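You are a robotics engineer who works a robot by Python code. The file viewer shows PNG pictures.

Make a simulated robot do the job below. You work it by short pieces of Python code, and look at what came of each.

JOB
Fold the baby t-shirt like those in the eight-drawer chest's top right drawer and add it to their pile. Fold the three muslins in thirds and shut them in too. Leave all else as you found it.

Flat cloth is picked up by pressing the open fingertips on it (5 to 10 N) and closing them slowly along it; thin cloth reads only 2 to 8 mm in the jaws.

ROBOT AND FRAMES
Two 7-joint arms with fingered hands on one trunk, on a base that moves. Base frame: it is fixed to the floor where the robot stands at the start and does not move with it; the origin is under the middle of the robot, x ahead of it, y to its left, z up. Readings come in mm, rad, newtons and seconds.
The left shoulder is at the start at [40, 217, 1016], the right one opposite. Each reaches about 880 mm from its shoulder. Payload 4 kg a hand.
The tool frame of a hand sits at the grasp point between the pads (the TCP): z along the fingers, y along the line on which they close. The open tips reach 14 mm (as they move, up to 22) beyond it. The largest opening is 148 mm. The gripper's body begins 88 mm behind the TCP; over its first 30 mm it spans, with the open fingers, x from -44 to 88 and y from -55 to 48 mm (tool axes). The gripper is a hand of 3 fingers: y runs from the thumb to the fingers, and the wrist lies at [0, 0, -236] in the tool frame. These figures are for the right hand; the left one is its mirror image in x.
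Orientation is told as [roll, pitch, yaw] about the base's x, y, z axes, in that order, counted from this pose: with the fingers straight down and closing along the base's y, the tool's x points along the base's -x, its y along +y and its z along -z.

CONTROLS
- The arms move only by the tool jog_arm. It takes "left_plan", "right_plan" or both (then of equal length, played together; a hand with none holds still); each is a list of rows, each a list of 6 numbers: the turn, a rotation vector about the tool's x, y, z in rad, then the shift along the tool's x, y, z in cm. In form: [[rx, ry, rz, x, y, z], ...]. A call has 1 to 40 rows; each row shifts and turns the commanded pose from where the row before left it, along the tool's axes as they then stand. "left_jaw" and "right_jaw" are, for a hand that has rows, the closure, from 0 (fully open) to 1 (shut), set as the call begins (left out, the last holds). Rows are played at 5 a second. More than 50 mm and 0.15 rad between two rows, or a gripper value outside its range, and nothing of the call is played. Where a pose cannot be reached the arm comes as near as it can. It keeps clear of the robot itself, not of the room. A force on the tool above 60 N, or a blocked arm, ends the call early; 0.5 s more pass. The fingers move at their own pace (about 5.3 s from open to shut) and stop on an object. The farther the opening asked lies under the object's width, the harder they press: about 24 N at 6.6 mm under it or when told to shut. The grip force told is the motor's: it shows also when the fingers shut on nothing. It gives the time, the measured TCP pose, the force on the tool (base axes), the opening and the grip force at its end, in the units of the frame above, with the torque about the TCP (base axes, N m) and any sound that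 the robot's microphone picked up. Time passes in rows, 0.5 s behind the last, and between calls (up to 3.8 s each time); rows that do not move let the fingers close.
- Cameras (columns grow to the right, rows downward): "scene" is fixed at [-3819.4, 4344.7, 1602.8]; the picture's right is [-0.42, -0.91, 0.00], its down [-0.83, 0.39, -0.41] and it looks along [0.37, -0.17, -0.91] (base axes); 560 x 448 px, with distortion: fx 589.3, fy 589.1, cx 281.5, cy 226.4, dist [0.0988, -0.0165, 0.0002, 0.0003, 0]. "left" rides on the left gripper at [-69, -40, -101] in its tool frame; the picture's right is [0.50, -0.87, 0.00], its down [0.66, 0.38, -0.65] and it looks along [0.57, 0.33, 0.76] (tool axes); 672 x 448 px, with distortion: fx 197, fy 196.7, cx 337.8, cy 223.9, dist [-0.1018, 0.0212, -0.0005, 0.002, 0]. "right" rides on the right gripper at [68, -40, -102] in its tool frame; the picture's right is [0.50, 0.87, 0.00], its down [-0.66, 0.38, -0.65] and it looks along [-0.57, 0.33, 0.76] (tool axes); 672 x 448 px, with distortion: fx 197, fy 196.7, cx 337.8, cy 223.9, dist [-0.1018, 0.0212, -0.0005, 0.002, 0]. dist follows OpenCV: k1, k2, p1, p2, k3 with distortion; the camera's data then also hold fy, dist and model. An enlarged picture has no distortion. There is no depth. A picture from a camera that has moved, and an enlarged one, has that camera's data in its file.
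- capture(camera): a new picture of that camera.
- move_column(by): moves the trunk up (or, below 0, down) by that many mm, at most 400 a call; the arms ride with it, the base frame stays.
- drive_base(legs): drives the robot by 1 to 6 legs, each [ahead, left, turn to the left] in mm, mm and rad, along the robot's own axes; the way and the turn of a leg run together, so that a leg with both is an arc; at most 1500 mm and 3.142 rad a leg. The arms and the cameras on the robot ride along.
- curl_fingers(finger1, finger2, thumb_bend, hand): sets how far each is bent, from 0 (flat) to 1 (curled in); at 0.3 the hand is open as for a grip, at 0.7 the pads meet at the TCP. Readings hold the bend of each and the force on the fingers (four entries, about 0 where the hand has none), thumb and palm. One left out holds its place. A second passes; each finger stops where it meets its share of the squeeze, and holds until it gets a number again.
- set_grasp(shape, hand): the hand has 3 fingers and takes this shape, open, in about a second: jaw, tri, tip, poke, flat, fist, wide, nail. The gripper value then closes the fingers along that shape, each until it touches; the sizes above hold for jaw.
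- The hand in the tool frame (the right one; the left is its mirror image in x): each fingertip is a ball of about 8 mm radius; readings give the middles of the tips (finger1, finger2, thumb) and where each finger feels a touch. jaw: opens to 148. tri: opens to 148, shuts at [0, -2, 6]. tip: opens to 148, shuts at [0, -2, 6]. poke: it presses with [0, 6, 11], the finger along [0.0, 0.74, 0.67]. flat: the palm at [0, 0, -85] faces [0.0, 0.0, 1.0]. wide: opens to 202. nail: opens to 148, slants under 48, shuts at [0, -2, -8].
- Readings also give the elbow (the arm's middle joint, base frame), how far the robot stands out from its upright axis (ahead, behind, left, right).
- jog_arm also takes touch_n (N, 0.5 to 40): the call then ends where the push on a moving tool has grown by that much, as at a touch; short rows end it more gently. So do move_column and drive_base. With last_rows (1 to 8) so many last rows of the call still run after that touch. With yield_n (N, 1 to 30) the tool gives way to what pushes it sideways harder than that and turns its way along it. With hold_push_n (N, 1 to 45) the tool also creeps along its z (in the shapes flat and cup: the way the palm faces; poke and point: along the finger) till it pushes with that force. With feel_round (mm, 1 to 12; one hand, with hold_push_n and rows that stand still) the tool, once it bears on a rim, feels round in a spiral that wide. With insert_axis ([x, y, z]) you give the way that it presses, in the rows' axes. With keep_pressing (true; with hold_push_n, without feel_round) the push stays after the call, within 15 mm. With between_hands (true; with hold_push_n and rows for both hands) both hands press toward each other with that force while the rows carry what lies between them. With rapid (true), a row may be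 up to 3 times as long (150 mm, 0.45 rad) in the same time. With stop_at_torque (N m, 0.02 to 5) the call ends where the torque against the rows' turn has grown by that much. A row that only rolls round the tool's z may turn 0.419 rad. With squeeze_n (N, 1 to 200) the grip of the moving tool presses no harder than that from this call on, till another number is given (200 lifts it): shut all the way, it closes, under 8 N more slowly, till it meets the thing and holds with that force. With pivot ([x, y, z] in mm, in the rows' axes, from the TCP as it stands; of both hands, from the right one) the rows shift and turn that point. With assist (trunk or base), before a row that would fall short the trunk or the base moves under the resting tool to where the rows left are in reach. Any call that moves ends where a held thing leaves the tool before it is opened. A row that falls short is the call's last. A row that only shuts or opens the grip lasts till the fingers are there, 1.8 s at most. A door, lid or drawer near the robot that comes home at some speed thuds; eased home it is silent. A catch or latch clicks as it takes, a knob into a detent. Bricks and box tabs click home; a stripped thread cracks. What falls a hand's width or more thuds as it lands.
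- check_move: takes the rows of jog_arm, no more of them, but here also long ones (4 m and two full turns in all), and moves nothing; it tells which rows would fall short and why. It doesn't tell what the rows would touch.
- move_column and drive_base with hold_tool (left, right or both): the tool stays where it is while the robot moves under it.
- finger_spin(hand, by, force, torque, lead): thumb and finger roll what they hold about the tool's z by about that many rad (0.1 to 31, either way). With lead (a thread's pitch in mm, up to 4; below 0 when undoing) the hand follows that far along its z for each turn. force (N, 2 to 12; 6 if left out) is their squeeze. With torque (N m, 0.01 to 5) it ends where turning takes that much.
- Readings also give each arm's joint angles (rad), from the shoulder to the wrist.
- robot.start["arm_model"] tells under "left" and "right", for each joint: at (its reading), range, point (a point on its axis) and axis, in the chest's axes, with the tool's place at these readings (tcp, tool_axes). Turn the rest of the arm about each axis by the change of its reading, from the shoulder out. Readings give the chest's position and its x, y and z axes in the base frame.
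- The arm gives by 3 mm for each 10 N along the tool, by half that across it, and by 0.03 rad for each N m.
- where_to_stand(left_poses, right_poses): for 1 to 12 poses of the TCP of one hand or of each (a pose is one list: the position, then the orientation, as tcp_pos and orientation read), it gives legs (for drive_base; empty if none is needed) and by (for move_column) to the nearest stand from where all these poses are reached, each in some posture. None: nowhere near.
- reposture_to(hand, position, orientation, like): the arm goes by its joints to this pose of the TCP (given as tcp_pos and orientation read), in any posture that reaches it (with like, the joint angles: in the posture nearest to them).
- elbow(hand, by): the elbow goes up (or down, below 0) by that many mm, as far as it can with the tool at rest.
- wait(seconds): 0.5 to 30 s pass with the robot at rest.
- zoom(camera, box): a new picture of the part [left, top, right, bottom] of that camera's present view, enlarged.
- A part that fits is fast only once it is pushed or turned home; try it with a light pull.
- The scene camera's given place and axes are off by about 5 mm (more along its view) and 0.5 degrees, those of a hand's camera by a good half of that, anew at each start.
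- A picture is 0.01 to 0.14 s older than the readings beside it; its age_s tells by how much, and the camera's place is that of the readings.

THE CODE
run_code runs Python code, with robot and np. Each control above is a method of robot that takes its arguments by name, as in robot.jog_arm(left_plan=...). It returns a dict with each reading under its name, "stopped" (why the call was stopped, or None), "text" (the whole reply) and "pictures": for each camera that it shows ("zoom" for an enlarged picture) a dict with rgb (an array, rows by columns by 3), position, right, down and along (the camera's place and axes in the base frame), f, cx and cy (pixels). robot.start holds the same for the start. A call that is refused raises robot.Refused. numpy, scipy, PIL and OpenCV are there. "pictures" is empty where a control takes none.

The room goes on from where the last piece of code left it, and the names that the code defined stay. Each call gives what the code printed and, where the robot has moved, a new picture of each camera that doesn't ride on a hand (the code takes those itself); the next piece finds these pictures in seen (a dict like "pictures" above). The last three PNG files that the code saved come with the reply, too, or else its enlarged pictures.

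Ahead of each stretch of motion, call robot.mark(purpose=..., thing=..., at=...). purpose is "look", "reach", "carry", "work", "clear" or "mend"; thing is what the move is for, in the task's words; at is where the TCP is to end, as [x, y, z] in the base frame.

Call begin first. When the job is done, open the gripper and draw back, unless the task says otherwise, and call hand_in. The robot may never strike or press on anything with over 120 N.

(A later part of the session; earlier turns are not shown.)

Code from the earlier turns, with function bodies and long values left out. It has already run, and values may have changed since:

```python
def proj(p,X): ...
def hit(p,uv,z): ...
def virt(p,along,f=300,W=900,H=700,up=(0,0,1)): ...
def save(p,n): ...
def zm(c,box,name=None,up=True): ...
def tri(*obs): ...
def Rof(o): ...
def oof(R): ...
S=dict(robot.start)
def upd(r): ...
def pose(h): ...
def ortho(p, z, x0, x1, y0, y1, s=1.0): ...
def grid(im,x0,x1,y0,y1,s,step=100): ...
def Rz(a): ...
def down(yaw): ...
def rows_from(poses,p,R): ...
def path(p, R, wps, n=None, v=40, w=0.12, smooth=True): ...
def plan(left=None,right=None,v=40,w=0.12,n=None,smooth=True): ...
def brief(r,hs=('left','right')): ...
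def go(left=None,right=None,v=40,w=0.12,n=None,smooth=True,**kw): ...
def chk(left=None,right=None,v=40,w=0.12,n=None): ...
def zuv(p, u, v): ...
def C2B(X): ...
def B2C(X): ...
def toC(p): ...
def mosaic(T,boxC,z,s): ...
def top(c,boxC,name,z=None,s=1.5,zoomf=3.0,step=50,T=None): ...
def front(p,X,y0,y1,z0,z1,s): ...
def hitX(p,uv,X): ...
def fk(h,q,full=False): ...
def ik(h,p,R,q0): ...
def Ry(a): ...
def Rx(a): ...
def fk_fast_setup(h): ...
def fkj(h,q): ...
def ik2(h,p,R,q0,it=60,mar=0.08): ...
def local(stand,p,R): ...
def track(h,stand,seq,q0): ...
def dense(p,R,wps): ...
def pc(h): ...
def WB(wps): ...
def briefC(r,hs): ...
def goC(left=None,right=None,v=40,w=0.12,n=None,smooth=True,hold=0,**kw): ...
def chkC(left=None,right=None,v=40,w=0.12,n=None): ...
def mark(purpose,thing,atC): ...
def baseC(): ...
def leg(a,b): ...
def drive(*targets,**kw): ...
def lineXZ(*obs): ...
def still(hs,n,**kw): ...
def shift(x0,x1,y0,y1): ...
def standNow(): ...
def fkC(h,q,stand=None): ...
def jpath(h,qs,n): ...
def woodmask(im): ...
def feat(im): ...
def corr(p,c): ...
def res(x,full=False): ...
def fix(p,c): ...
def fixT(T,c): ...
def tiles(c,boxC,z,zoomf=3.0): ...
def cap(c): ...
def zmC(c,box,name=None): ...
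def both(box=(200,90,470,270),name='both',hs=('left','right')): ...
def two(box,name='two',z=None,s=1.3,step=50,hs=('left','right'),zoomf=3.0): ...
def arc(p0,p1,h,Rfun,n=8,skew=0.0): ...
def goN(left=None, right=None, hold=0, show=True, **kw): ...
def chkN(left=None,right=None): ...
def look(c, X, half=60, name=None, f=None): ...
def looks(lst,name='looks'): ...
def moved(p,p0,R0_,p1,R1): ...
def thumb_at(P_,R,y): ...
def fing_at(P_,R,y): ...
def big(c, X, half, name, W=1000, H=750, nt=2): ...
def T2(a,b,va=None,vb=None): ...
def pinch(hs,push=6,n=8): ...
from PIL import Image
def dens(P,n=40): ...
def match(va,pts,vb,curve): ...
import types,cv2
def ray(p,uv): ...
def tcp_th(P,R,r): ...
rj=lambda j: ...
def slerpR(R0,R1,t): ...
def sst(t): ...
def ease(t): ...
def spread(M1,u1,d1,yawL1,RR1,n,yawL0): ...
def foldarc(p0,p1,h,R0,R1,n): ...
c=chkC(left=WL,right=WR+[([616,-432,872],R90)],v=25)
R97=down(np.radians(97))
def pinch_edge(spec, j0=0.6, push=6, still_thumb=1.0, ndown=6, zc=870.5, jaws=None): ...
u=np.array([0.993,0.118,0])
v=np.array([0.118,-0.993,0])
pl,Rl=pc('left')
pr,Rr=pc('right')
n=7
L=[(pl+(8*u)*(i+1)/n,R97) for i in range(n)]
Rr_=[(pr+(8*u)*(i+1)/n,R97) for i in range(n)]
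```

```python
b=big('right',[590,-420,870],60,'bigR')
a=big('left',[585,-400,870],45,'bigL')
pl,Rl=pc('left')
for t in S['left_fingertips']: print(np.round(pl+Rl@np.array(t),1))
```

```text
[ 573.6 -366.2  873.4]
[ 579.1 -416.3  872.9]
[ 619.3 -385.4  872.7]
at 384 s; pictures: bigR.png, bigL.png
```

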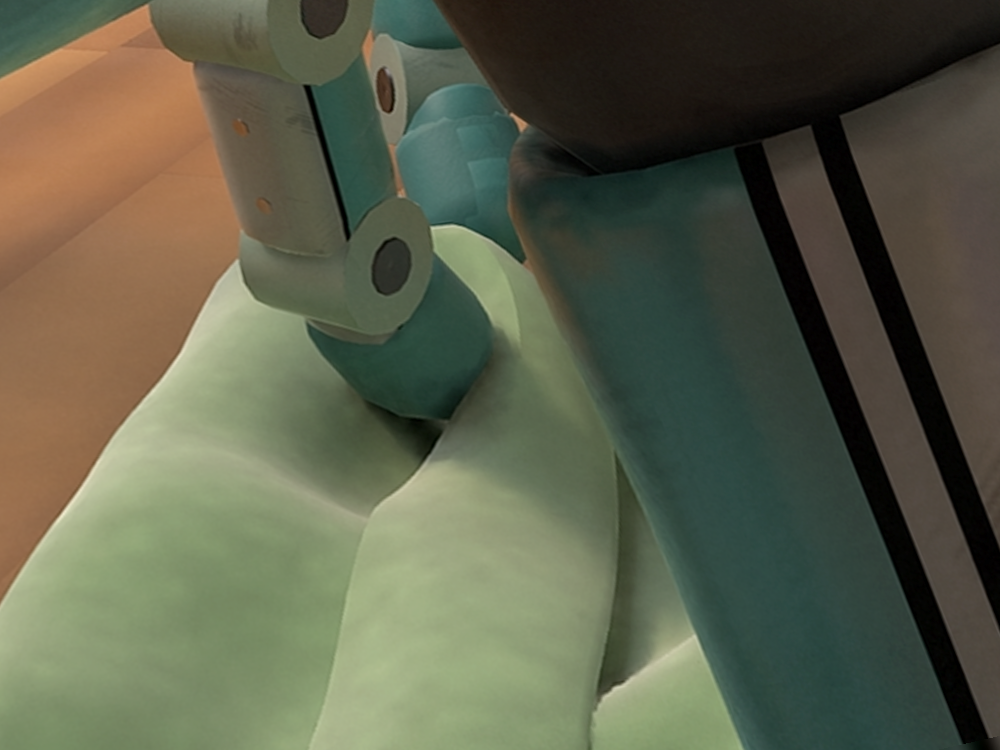

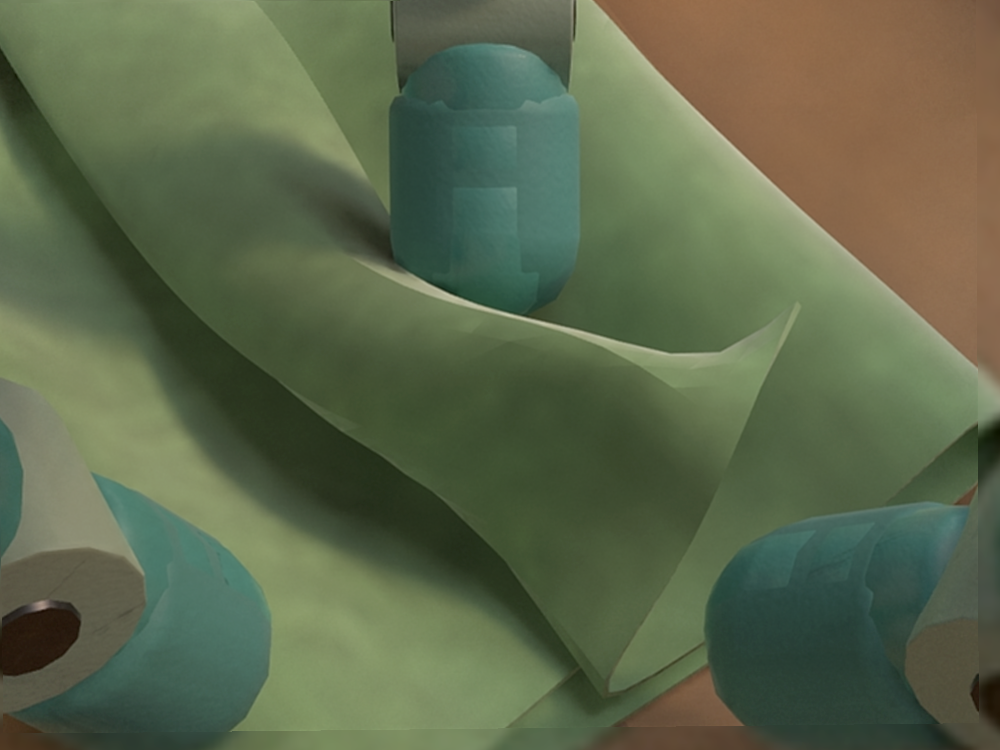

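```python
pl,Rl=pc('left');pr,Rr=pc('right')
r=goN(left=[(pl+[0,0,z],R97) for z in (6,16,27,34)],right=[(pr+[0,0,z],R97) for z in (6,16,27,34)])
_=two((480,720,-720,-340),s=1.6,z=862)
a=big('left',[588,-410,870],55,'bigL')
b=big('right',[590,-420,870],60,'bigR')
```

```text
t 386.0   baseC [ 141. -699.] 0.323 cz 1147.9
  left [ 591.1 -389.   912.3] [-0.004 -0.002  1.691] F [ 0.4  0.3 -0.2] gap 42.9 grip 0.0 ff [0.1, 0.0, 0.1, 0.1, 0.0, 0.0] q [ 1.68  0.55 -1.74  1.65 -2.03  1.75  0.35] el [ 365. -222. 1180.]
  right [ 613.1 -630.2  912.2] [ 0.003 -0.005  1.695] F [-0.5  0.6 -0.3] gap 41.9 grip 0.1 ff [0.0, 0.1, 0.1, 0.0, 0.1, 0.1] q [ 1.82  0.42 -1.92  1.82 -1.85  1.52  1.09] el [ 602. -903. 1224.]
at 386 s; pictures: scene, two.png, bigL.png, bigR.png
```

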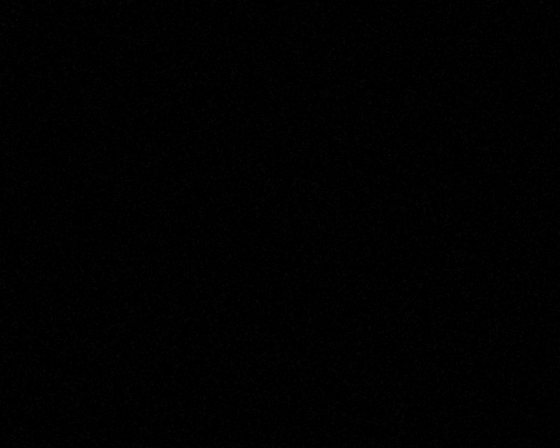

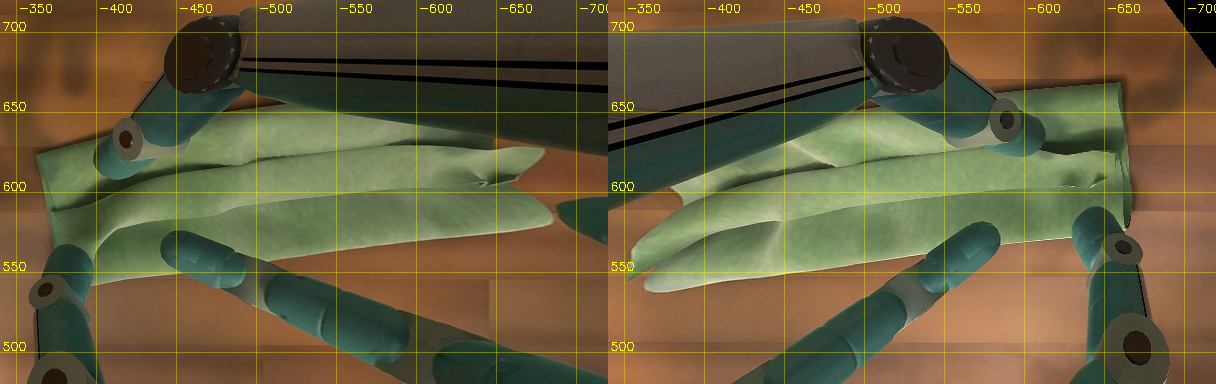

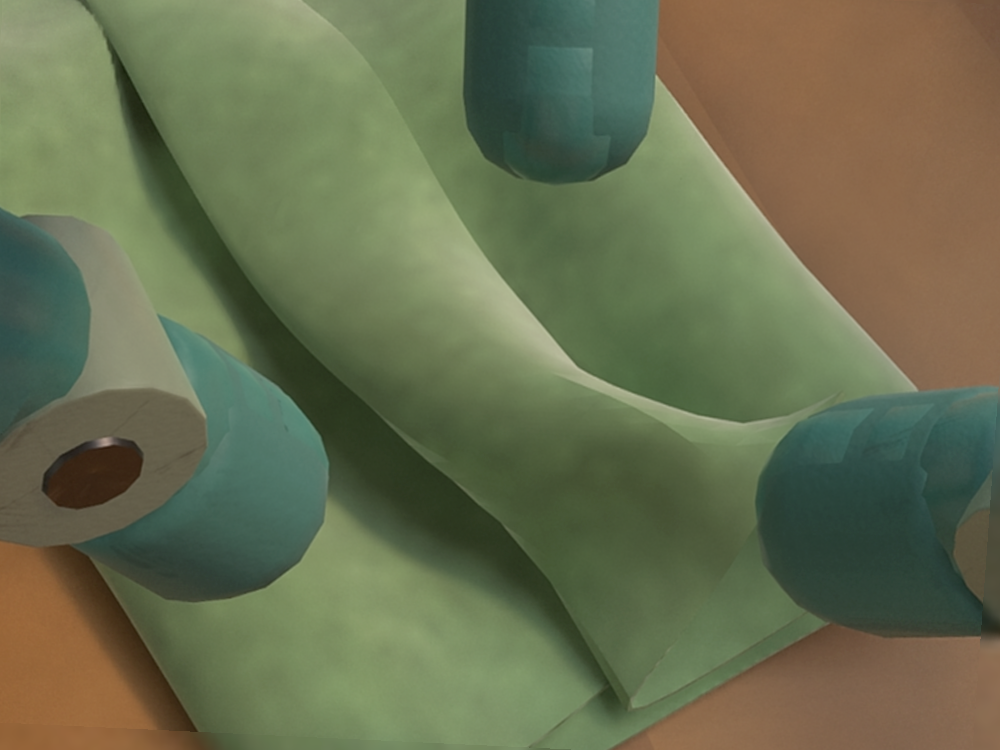

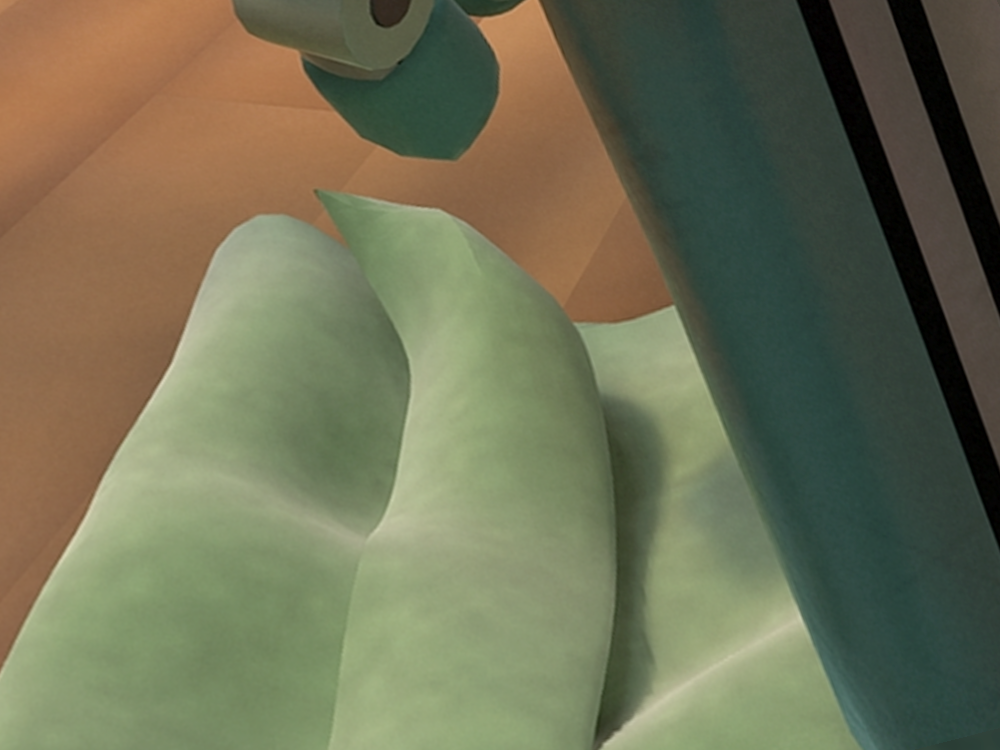

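```python
print(tri((a,(841,393)),(b,(315,189))))
print('edge');match(b,[(355,255),(385,310),(408,360),(400,470),(372,537)],a,[(841,393),(740,420),(660,402),(575,370),(480,250),(420,160),(375,65),(330,20)])
print('apex');match(b,[(500,250),(575,325),(605,410),(615,550)],a,[(630,708),(550,580),(500,520),(400,435),(290,325),(200,200),(110,40)])
print('fold2');match(b,[(225,240),(175,360),(100,485)],a,[(917,390),(800,265),(660,80)])
```

```text
(array([ 557.5815482 , -390.24392324,  878.59498029]), [0.40736210847474047, 0.40736210847480686])
edge
(355, 255) [ 564. -394.  872.] 0.0 [763. 414.]
(385, 310) [ 570. -400.  867.] 0.0 [686. 408.]
(408, 360) [ 575. -408.  864.] 0.0 [615. 385.]
(400, 470) [ 580. -427.  860.] 0.0 [516. 295.]
(372, 537) [ 586. -459.  869.] 0.0 [382.  79.]
apex
(500, 250) [ 583. -373.  864.] 5.3 [630. 708.]
(575, 325) [ 593. -395.  866.] 0.0 [500. 520.]
(605, 410) [ 602. -415.  864.] 0.0 [370. 405.]
(615, 550) [ 609. -441.  861.] 0.0 [252. 272.]
fold2
(225, 240) [ 546. -392.  871.] 0.6 [917. 390.]
(175, 360) [ 545. -411.  862.] 0.0 [838. 306.]
(100, 485) [ 537. -419.  847.] 0.0 [844. 312.]
at 386 s; pictures: none, as the robot has not moved
```

```python
def Rsw(psi,b): return down(np.radians(psi))@Ry(np.radians(b))@Rx(np.radians(25))
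FAR=np.array([32.3,18.5,6.]);NEAR=np.array([-32.,18.5,6.])
def at_tip(P,R,t): return np.array(P,float)-R@t
R0=Rsw(102.6,-3)
pin=np.array([560,-452,866.5])
W=[(at_tip(pin+[-2,0,26],R0,FAR),R0),(at_tip(pin+[0,0,10],R0,FAR),R0)]
print(W[-1][0]+R0@NEAR)
sw=[(at_tip(pin,Rsw(p_,b_),FAR),Rsw(p_,b_)) for p_,b_ in [(102.6,-3),(60,-5),(30,-7)]]
c=chkC(left=W+sw);print(c['text'][:60])
if 'every row' in c['text']:
    mark('mend','green muslin',sw[0][0])
    r=goC(left=W,v=15,left_jaw=0.6)
    r=goN(left=[(at_tip(pin+[0,0,z],R0,FAR),R0) for z in (6,3,1,-0.5,-2)],touch_n=3)
    pl,Rl=pc('left');print(pl+Rl@FAR,pl+Rl@NEAR)
    a=big('left',[570,-410,865],55,'bigL')
    b=big('right',[575,-410,870],60,'bigR')
```

```text
[ 545.99261256 -389.33455089  879.86520199]
Traceback (most recent call last):
  File "code139", line 9, in <module>
    c=chkC(left=W+sw);print(c['text'][:60])
  File "code14", line 19, in chkC
    r=robot.check_move(**plan(WB(left),WB(right),v,w,n)); print('\n'.join(l for l in r['text'].split('\n') if 'fingertips' not in l)); return r
Refused: the rows must be a list of 1 to 40 entries
at 386 s; pictures: none, as the robot has not moved
```

```python
ok=chkN(left=W+sw)
if ok:
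    mark('mend','green muslin',sw[0][0])
    r=goC(left=W,v=18,w=0.11,left_jaw=0.6)
    r=goN(left=[(at_tip(pin+[0,0,z],R0,FAR),R0) for z in (6,3,1,-0.5,-2)],touch_n=3)
    pl,Rl=pc('left');print(pl+Rl@FAR,pl+Rl@NEAR)
    a=big('left',[570,-410,865],55,'bigL')
    b=big('right',[575,-410,870],60,'bigR')
```

```text
every row is in reach
t 390.0   baseC [ 141. -699.] 0.323 cz 1147.9
  left [ 560.5 -361.1  900.1] [-0.541  0.38  -0.005] F [ 0.8  0.3 -1.1] gap 60.2 grip 0.0 ff [0.1, 0.1, 0.0, 0.0, 0.1, 0.1] q [ 1.56  0.58 -1.76  1.13 -1.54  1.99 -1.95] el [ 358. -213. 1140.]
Traceback (most recent call last):
  File "code140", line 5, in <module>
    r=goN(left=[(at_tip(pin+[0,0,z],R0,FAR),R0) for z in (6,3,1,-0.5,-2)],touch_n=3)
  File "code35", line 13, in goN
    r=upd(robot.jog_arm(**pl,**kw))
          ~~~~~~~~~~~~~^^^^^^^^^^^
Refused: row 1 steps farther than a row can; nothing moved
at 390 s; pictures: scene
```

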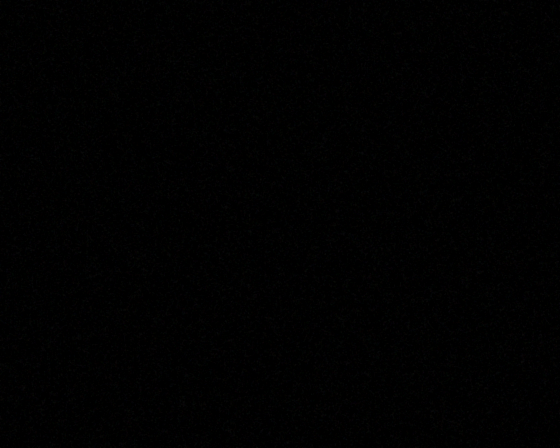

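```python
import builtins,dis
used={}
def gl(code):
    s={i.argval for i in dis.get_instructions(code) if i.opname=='LOAD_GLOBAL'}
    for k in code.co_consts:
        if isinstance(k,types.CodeType): s|=gl(k)
    return s
for nm,fn in list(globals().items()):
    if isinstance(fn,types.FunctionType) and fn.__code__.co_filename.startswith('code'):
        for g in gl(fn.__code__):
            if g in globals() and not isinstance(globals()[g],(types.FunctionType,types.ModuleType,type)): used.setdefault(g,[]).append(nm)
for k_,v_ in used.items(): print(k_,v_)
Rwant=R0.copy()
R0=np.diag([-1.,1,-1])
print(S['left_tcp_pos'],S['left_orientation'])
print(pc('left'));print(pc('right'))
pl,Rl=pc('left')
for t_ in S['left_fingertips']: print(np.round(pl+Rl@np.array(t_),1))
vl=cap('left');vr=cap('right')
Image.fromarray(np.hstack([vl['rgb'],vr['rgb']])).save('raw.png')
_=two((480,720,-720,-340),s=1.6,z=862)
```

```text
robot ['cap', 'zm', 'brief', 'go', 'chk', 'briefC', 'goC', 'chkC', 'mark', 'drive', 'still', '_tiles', 'both', 'goN', 'chkN']
R0 ['Rof', 'oof', 'down']
S ['upd', 'pose', 'baseC', 'standNow']
TH ['C2B', 'B2C', 'pc', 'WB', 'briefC', 'baseC']
ZC ['top', 'two']
vr ['T2']
vl ['T2']
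AM ['fk', 'ik', 'fk_fast_setup']
FS ['fkj', 'ik2']
a ['shift']
b ['shift']
M ['res']
views ['res']
CAL ['fix']
GAM ['big']
[638.7, -191.5, 900.1] [-0.541, 0.38, 0.276]
(array([ 560.54317089, -361.11119281,  900.1       ]), array([[-0.92865303, -0.18673327, -0.32052183],
       [ 0.0046433 ,  0.85813851, -0.51339726],
       [ 0.37092047, -0.4782562 , -0.79604586]]))
(array([ 613.22287317, -630.06905004,  912.1       ]), array([[ 0.12388303, -0.99229341, -0.00260401],
       [-0.99228423, -0.12389426,  0.00471368],
       [-0.00499998,  0.00199997, -0.9999855 ]]))
[ 586.3 -348.6  874.8]
[ 525.8 -348.2  897.9]
[ 566.  -396.6  914.4]
at 390 s; pictures: raw.png, two.png
```

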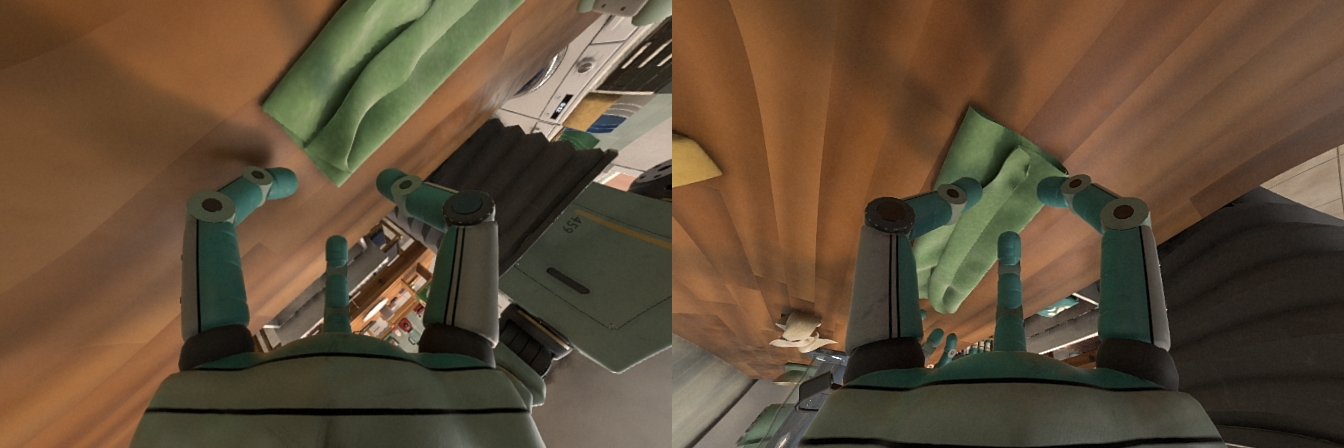

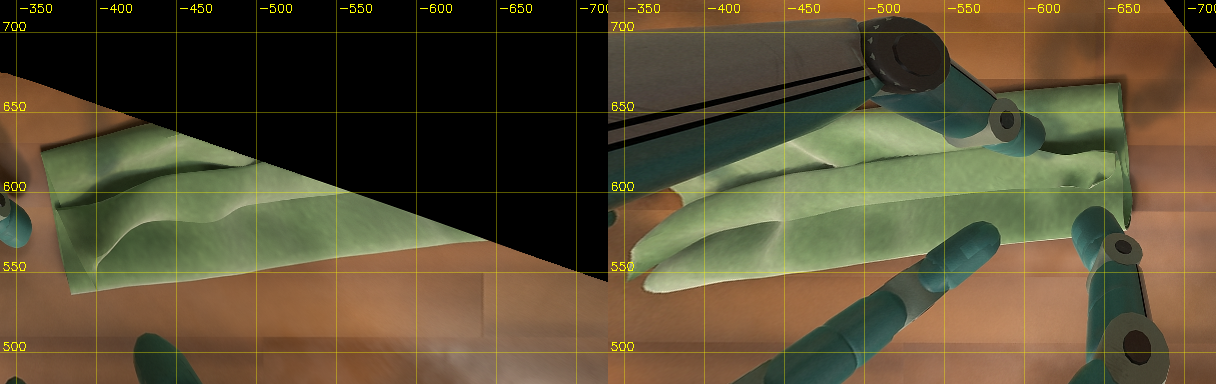

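```python
a=big('left',[580,-390,868],50,'bigL')
print(a['position'])
```

```text
[ 665.96237492 -344.60133727  974.63869167]
at 390 s; pictures: bigL.png
```

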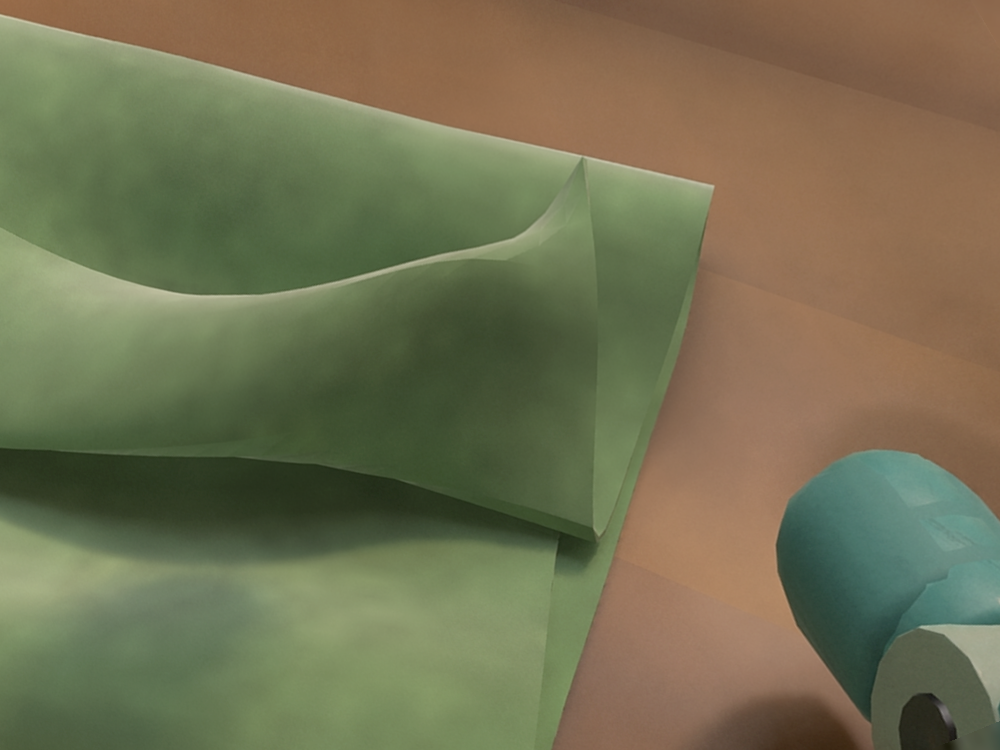

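```python
Rw=Rsw(102.6,-3)
pin=np.array([560,-450,866.5])
W=[(at_tip(pin+[-4,6,38],Rw,FAR),slerpR(pc('left')[1],Rw,0.8)),(at_tip(pin+[-2,0,26],Rw,FAR),Rw),(at_tip(pin+[0,0,9],Rw,FAR),Rw)]
rows=path(*pc('left'),W,v=18,w=0.12) if False else None
ok=chkN(left=W)
if ok:
    r=goC(left=W,v=18,w=0.12,left_jaw=0.6)
    pl,Rl=pc('left');print(pl+Rl@FAR,pl+Rl@NEAR)
    if np.linalg.norm(pl-W[-1][0])<5:
        r=goN(left=[(at_tip(pin+[0,0,z],Rw,FAR),Rw) for z in (5,2,0,-1.5,-3)],touch_n=3)
    pl,Rl=pc('left');print(pl+Rl@FAR,pl+Rl@NEAR)
    a=big('left',[570,-410,865],55,'bigL')
    b=big('right',[575,-410,870],60,'bigR')
```

```text
every row is in reach
t 394.0   baseC [ 141. -699.] 0.323 cz 1146.9
  left [ 566.7 -416.   890.8] [-0.438 -0.052  1.785] F [-0.5 -0.2  0.7] gap 60.2 grip 0.0 ff [0.0, 0.0, 0.0, 0.0, 0.0, 0.1] q [ 1.57  0.63 -1.72  2.17 -2.65  1.75  0.94] el [ 345. -201. 1142.]
[ 559.49831082 -449.82732823  875.8591084 ] [ 545.8485757  -387.08176948  879.20120176]
t 395.8 STOP: stopped in row 5 (left hand): the force on the tool changed by as much as was asked; the commanded pose now lies on the row's line, as far along as the tool got baseC [ 141. -699.] 0.323 cz 1146.9
  left [ 567.2 -416.9  881.1] [-0.436 -0.051  1.794] F [-0.3  0.2  2.8] gap 59.8 grip 0.1 ff [0.1, 0.1, 0.0, 0.0, 0.1, 0.0] q [ 1.54  0.62 -1.72  2.16 -2.67  1.74  0.96] el [ 346. -203. 1135.]
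  >> stopped in row 5 (left hand): the force on the tool changed by as much as was asked; the commanded pose now lies on the row's line, as far along as the tool got
[ 560.35563528 -450.80676321  866.21908923] [ 546.14101788 -388.18336372  869.49696784]
at 396 s; pictures: scene, bigL.png, bigR.png
```

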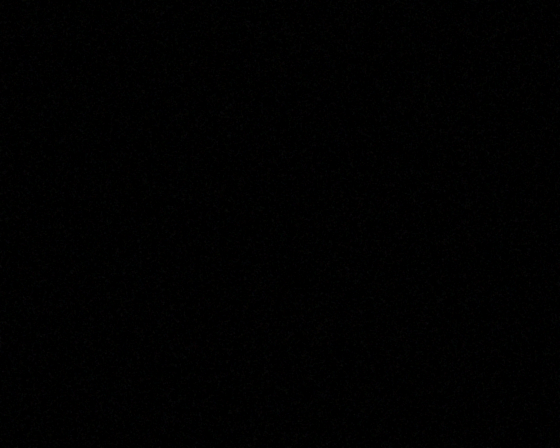

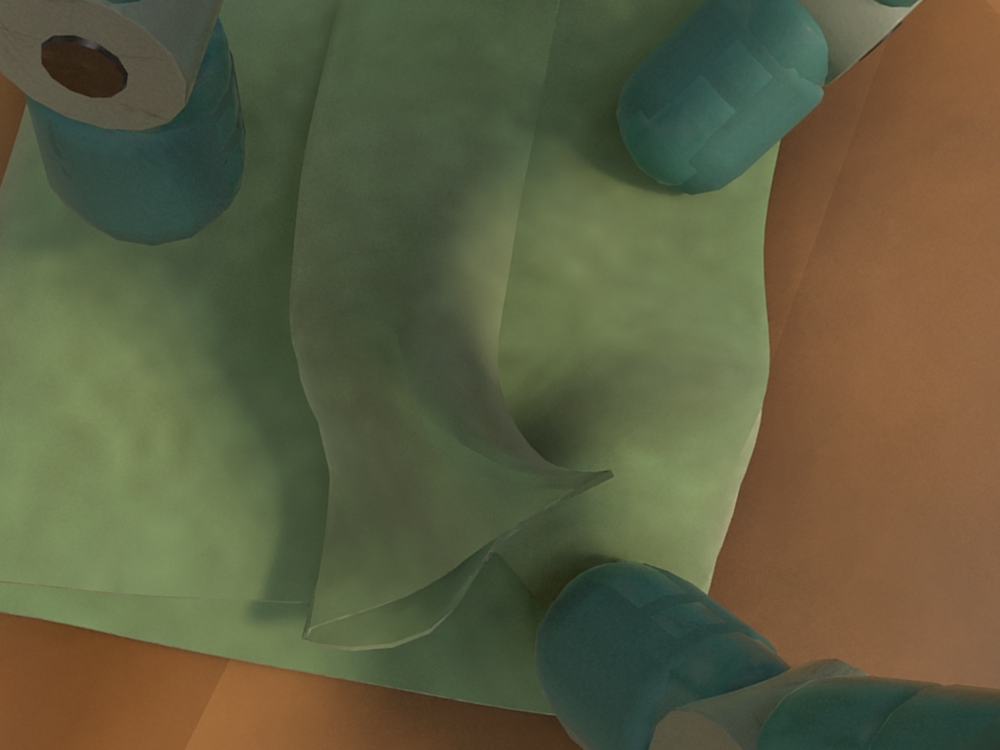

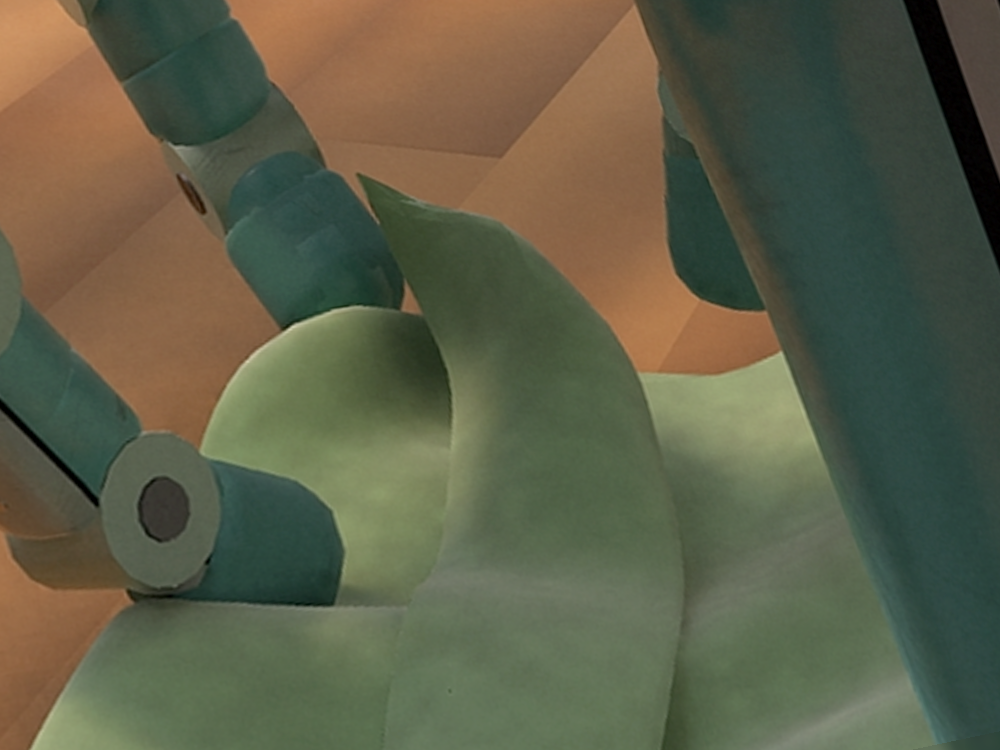

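```python
pin=np.array([560.3,-450.8,865.8])
n=13;rows=[]
for i in range(1,n+1):
    t=ease(i/n);Rq=Rsw(102.6-70*t,-3-4*t)
    rows.append((at_tip(pin,Rq,FAR),Rq))
r=goN(left=rows)
pl,Rl=pc('left');print(pl+Rl@FAR,pl+Rl@NEAR)
_=two((480,720,-720,-340),s=1.6,z=862)
a=big('left',[590,-420,865],65,'bigL')
b=big('right',[595,-430,870],70,'bigR')
```

```text
t 398.8   baseC [ 141. -699.] 0.323 cz 1146.1
  left [ 593.4 -445.1  883.3] [-0.435 -0.119  0.574] F [-0.1  1.1  3.5] gap 60.2 grip 0.0 ff [0.1, 0.1, 0.0, 0.0, 0.1, 0.0] q [ 1.58  0.72 -1.74  1.93 -2.02  1.13 -0.4 ] el [ 320. -182. 1144.]
[ 560.08513188 -449.72391549  866.32166891] [ 613.69827782 -415.05623721  873.95532241]
at 399 s; pictures: scene, two.png, bigL.png, bigR.png
```

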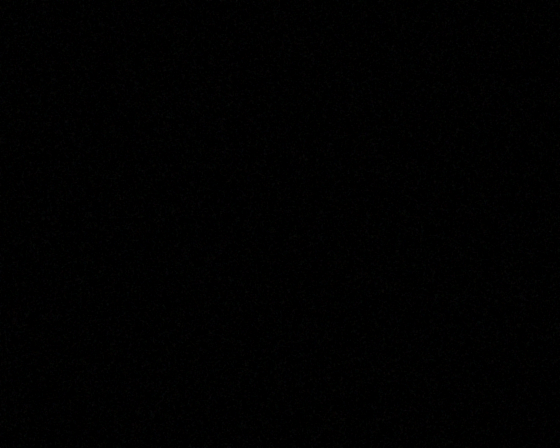

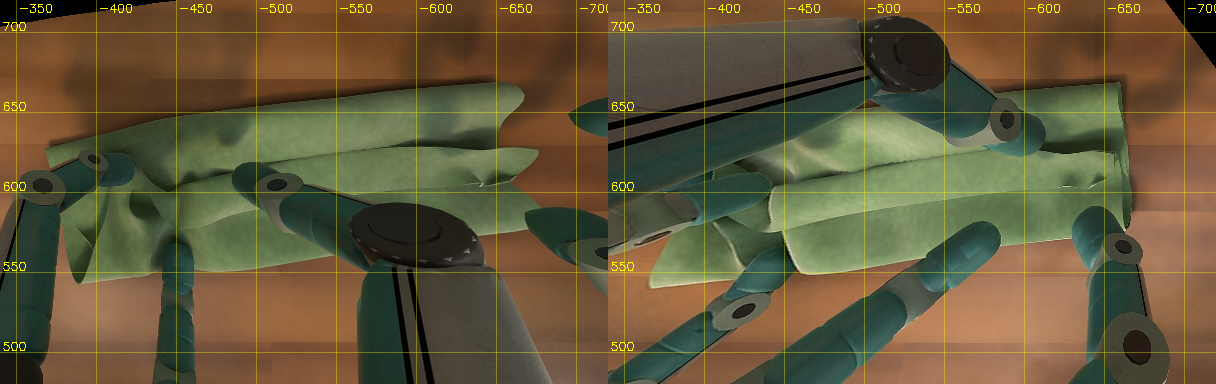

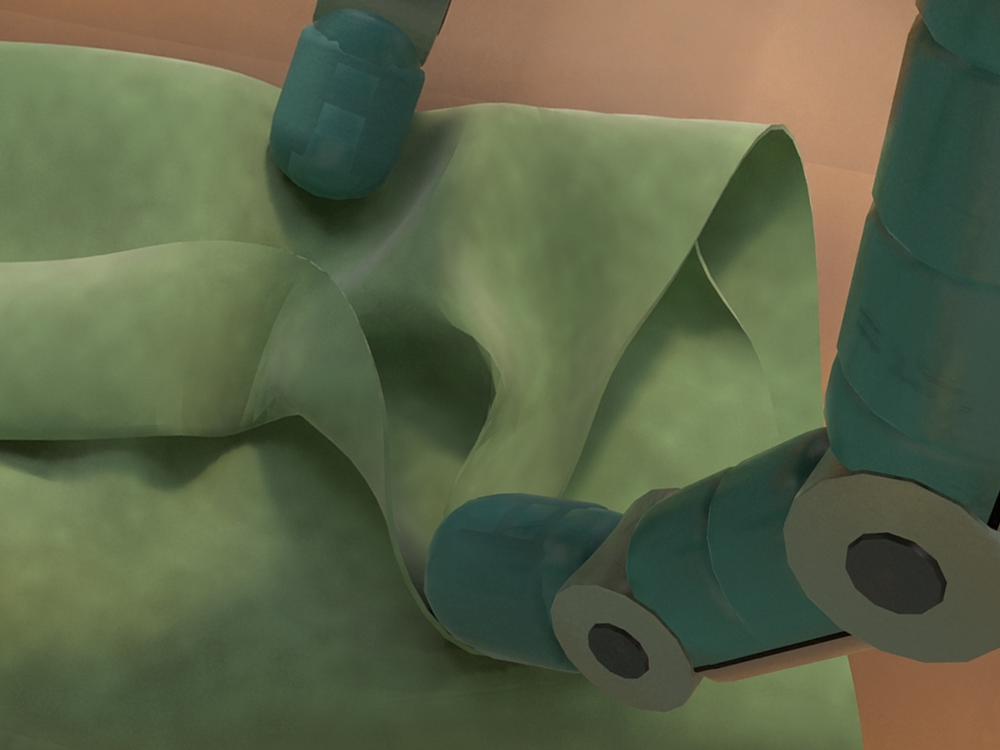

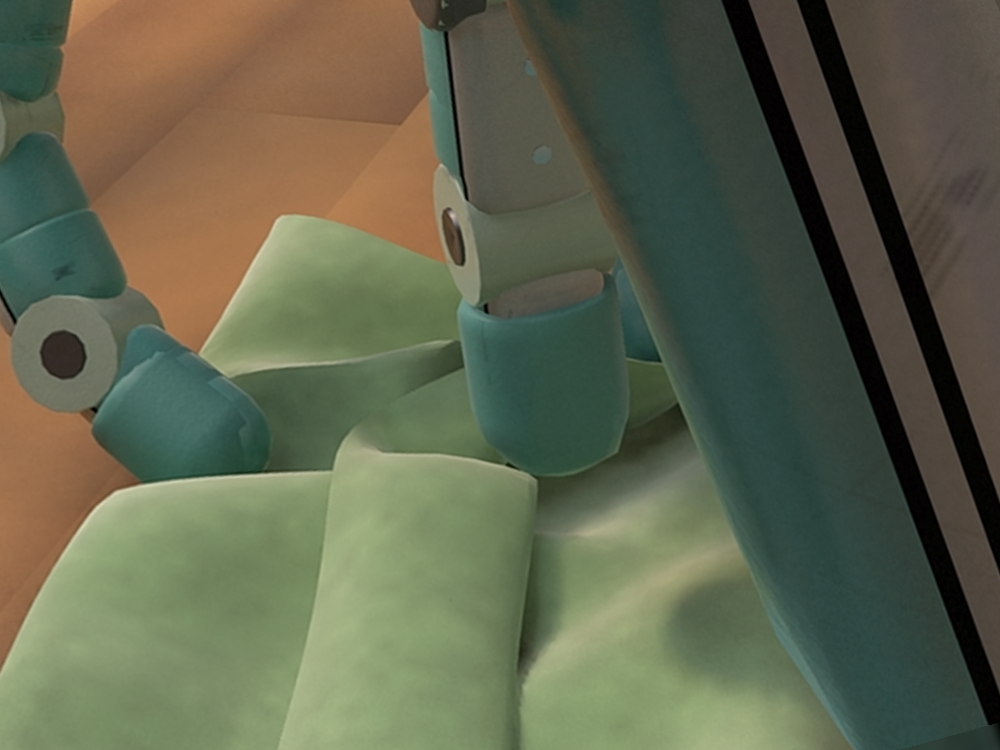

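```python
def tipF(r): return np.array([0.866*r,0.5*r,6.])
def tipN(r): return np.array([-0.866*r,0.5*r,6.])
def tipT(r): return np.array([0,-r,6.])
rows=[(at_tip(pin,Rsw(32.6,b_),FAR),Rsw(32.6,b_)) for b_ in (-4.5,-2,-0.3)]
r=goN(left=rows)
n=6;rows=[]
for i in range(1,n+2):
    t=min(1,i/n);Rq=Rsw(32.6+18*t,-0.3)
    rows.append((at_tip(pin,Rq,tipF(37.2+13.5*t)),Rq))
r=goN(left=rows,left_jaw=0.42)
pl,Rl=pc('left');print([np.round(pl+Rl@np.array(t_),1) for t_ in S['left_fingertips']])
_=two((480,720,-720,-340),s=1.6,z=862)
a=big('left',[595,-420,865],70,'bigL')
```

```text
t 400.0   baseC [ 141. -699.] 0.323 cz 1146.1
  left [ 595.  -445.4  880. ] [-0.436 -0.009  0.56 ] F [0.6 1.1 4.1] gap 59.8 grip 0.1 ff [0.0, 0.0, 0.0, 0.0, 0.1, 0.1] q [ 1.56  0.7  -1.72  1.83 -1.85  1.16 -0.55] el [ 325. -186. 1140.]
t 402.0   baseC [ 141. -699.] 0.323 cz 1146.1
  left [ 603.9 -430.7  882.6] [-0.436 -0.004  0.887] F [-1.4 -0.8  5. ] gap 86.7 grip 0.1 ff [0.0, 0.1, 0.1, 0.1, 0.0, 0.0] q [ 1.56  0.72 -1.71  1.89 -2.04  1.18 -0.12] el [ 319. -182. 1139.]
[array([ 615.9, -383.1,  867. ]), array([ 560.9, -451.9,  866.6]), array([ 641.7, -461.6,  899.2])]
at 403 s; pictures: scene, two.png, bigL.png
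```

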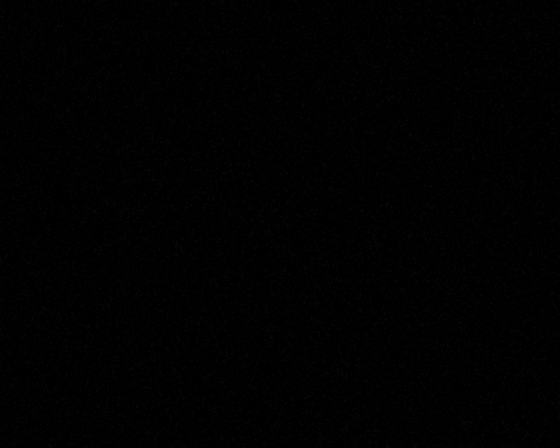

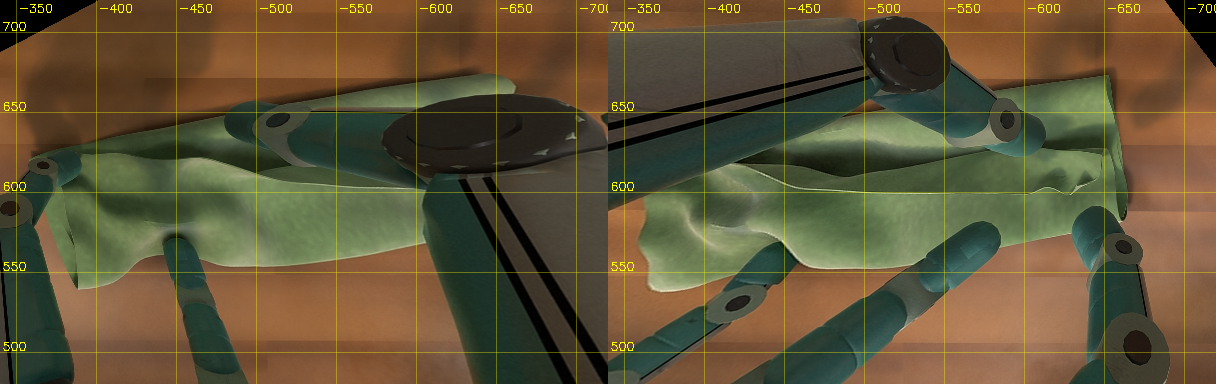

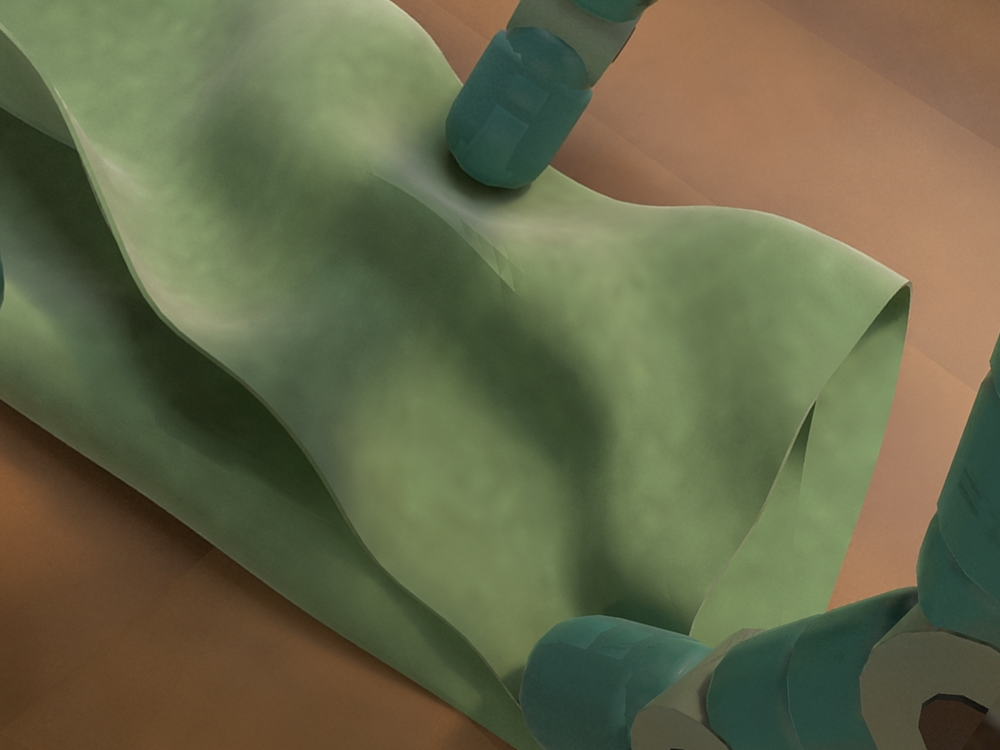

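```python
a=big('left',[605,-560,868],90,'bigL')
b=big('right',[605,-560,868],90,'bigR')
```

```text
at 403 s; pictures: bigL.png, bigR.png
```

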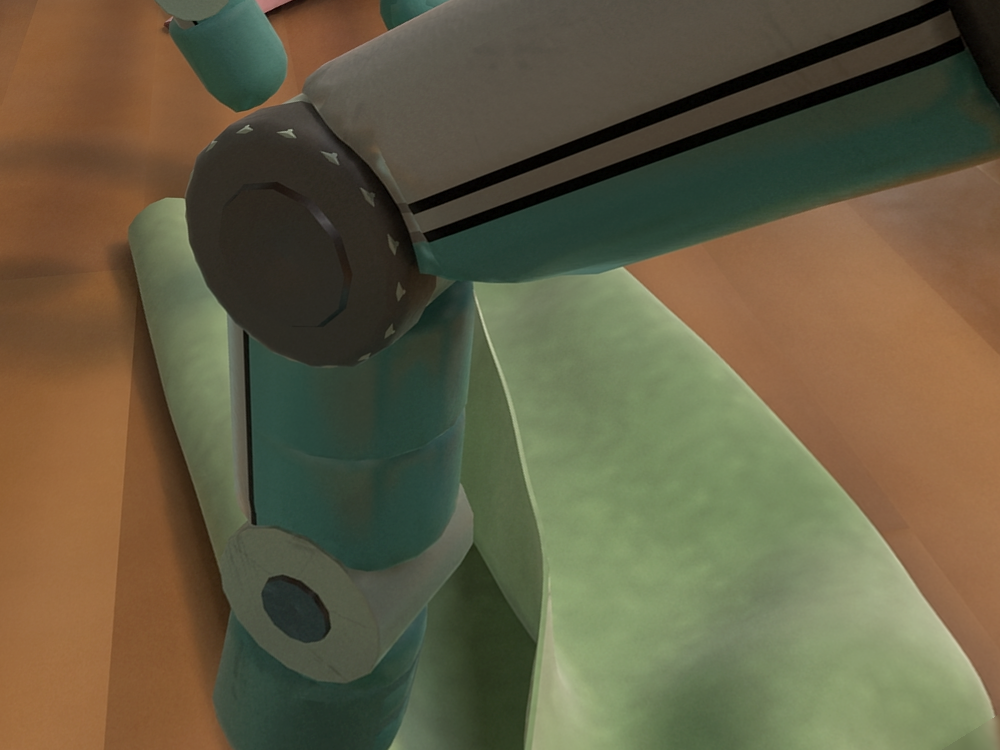

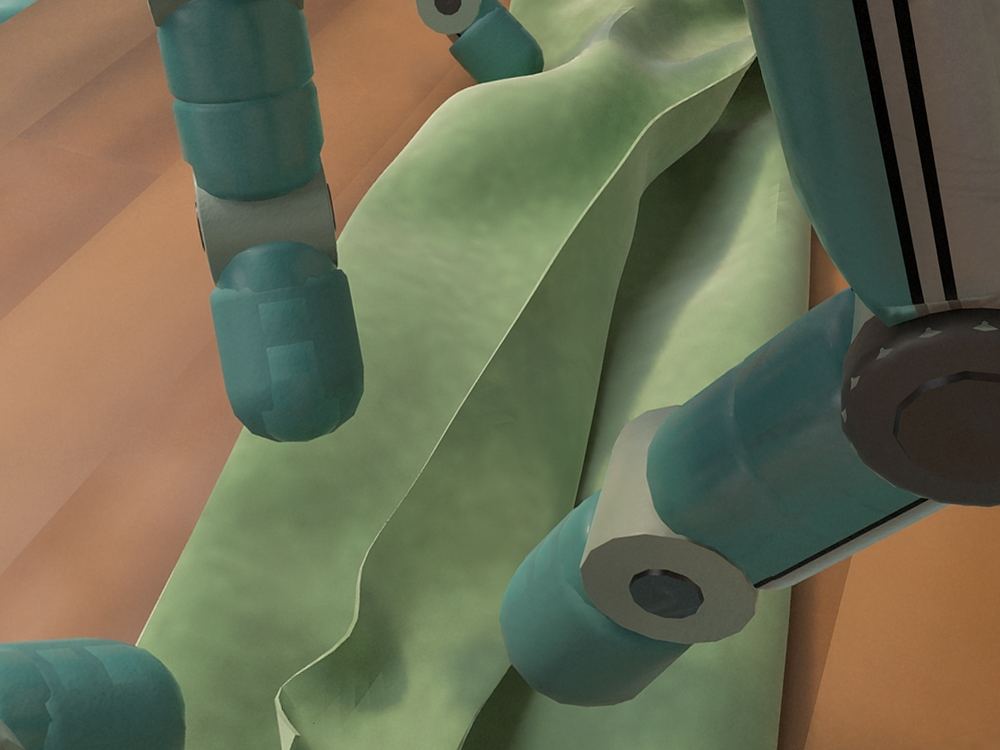

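```python
match(a,[(477,300),(505,380),(528,470),(546,570),(535,700)],b,[(350,635),(365,560),(430,460),(520,315),(600,195),(655,122),(752,60)])
print(a['position'],b['position'])
for u_ in [(280,690),(350,635),(365,560),(430,460)]: print(u_,[np.round(hit(b,u_,z)) for z in (865,875)])
for u_ in [(470,740),(510,670),(578,500),(612,320),(640,200)]: print('hinge',u_,np.round(hit(b,u_,861)))
```

```text
(477, 300) [ 610. -558.  885.] 0.0 [530. 300.]
(505, 380) [ 609. -535.  883.] 0.0 [574. 234.]
(528, 470) [ 611. -510.  885.] 0.0 [629. 157.]
(546, 570) [ 613. -490.  884.] 0.0 [667. 114.]
(535, 700) [ 619. -471.  883.] 0.0 [718.  82.]
[ 643.45740278 -372.65866707  992.08838259] [ 661.52072743 -694.67496452 1011.41203312]
(280, 690) [array([ 600., -629.,  865.]), array([ 604., -633.,  875.])]
(350, 635) [array([ 605., -617.,  865.]), array([ 608., -622.,  875.])]
(365, 560) [array([ 600., -604.,  865.]), array([ 604., -610.,  875.])]
(430, 460) [array([ 601., -581.,  865.]), array([ 605., -589.,  875.])]
hinge (470, 740) [ 627. -623.  861.]
hinge (510, 670) [ 628. -611.  861.]
hinge (578, 500) [ 626. -576.  861.]
hinge (612, 320) [ 617. -530.  861.]
hinge (640, 200) [ 610. -490.  861.]
at 403 s; pictures: none, as the robot has not moved
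```

```python
Rp=down(np.radians(97))@Rx(np.radians(25))
MID=np.array([0,0.5*35.5,6.])
pts=[(590,-575,900),(590,-552,888),(597,-550,877),(610,-550,874),(624,-555,873),(632,-580,872),(638,-612,871)]
WR=[(at_tip(P,Rp,MID),Rp) for P in pts]
if chkN(right=WR):
    mark('mend','green muslin',WR[-1][0])
    r=goC(right=WR[:2],v=16,w=0.09,right_jaw=0.62)
    r=goC(right=WR[2:],v=10)
    _=two((480,720,-720,-340),s=1.6,z=862)
    b=big('right',[620,-590,865],90,'bigR')
```

```text
every row is in reach
t 404.9   baseC [ 141. -699.] 0.323 cz 1146.1
  right [ 603.3 -550.3  900.9] [-0.44   0.002  1.695] F [-0.8 -0.5  0.3] gap 55.7 grip 0.1 ff [0.0, 0.0, 0.0, 0.1, 0.1, 0.0] q [ 1.85  0.13 -2.    1.95 -2.32  1.55  1.62] el [ 588. -801. 1237.]
t 407.8   baseC [ 141. -699.] 0.323 cz 1146.1
  right [ 651.5 -610.1  883.7] [-0.431 -0.005  1.688] F [-0.8  0.3  0.8] gap 55.7 grip 0.0 ff [0.0, 0.1, 0.0, 0.0, 0.0, 0.0] q [ 1.83  0.32 -2.06  1.98 -2.38  1.46  1.54] el [ 602. -870. 1223.]
at 408 s; pictures: scene, two.png, bigR.png
```

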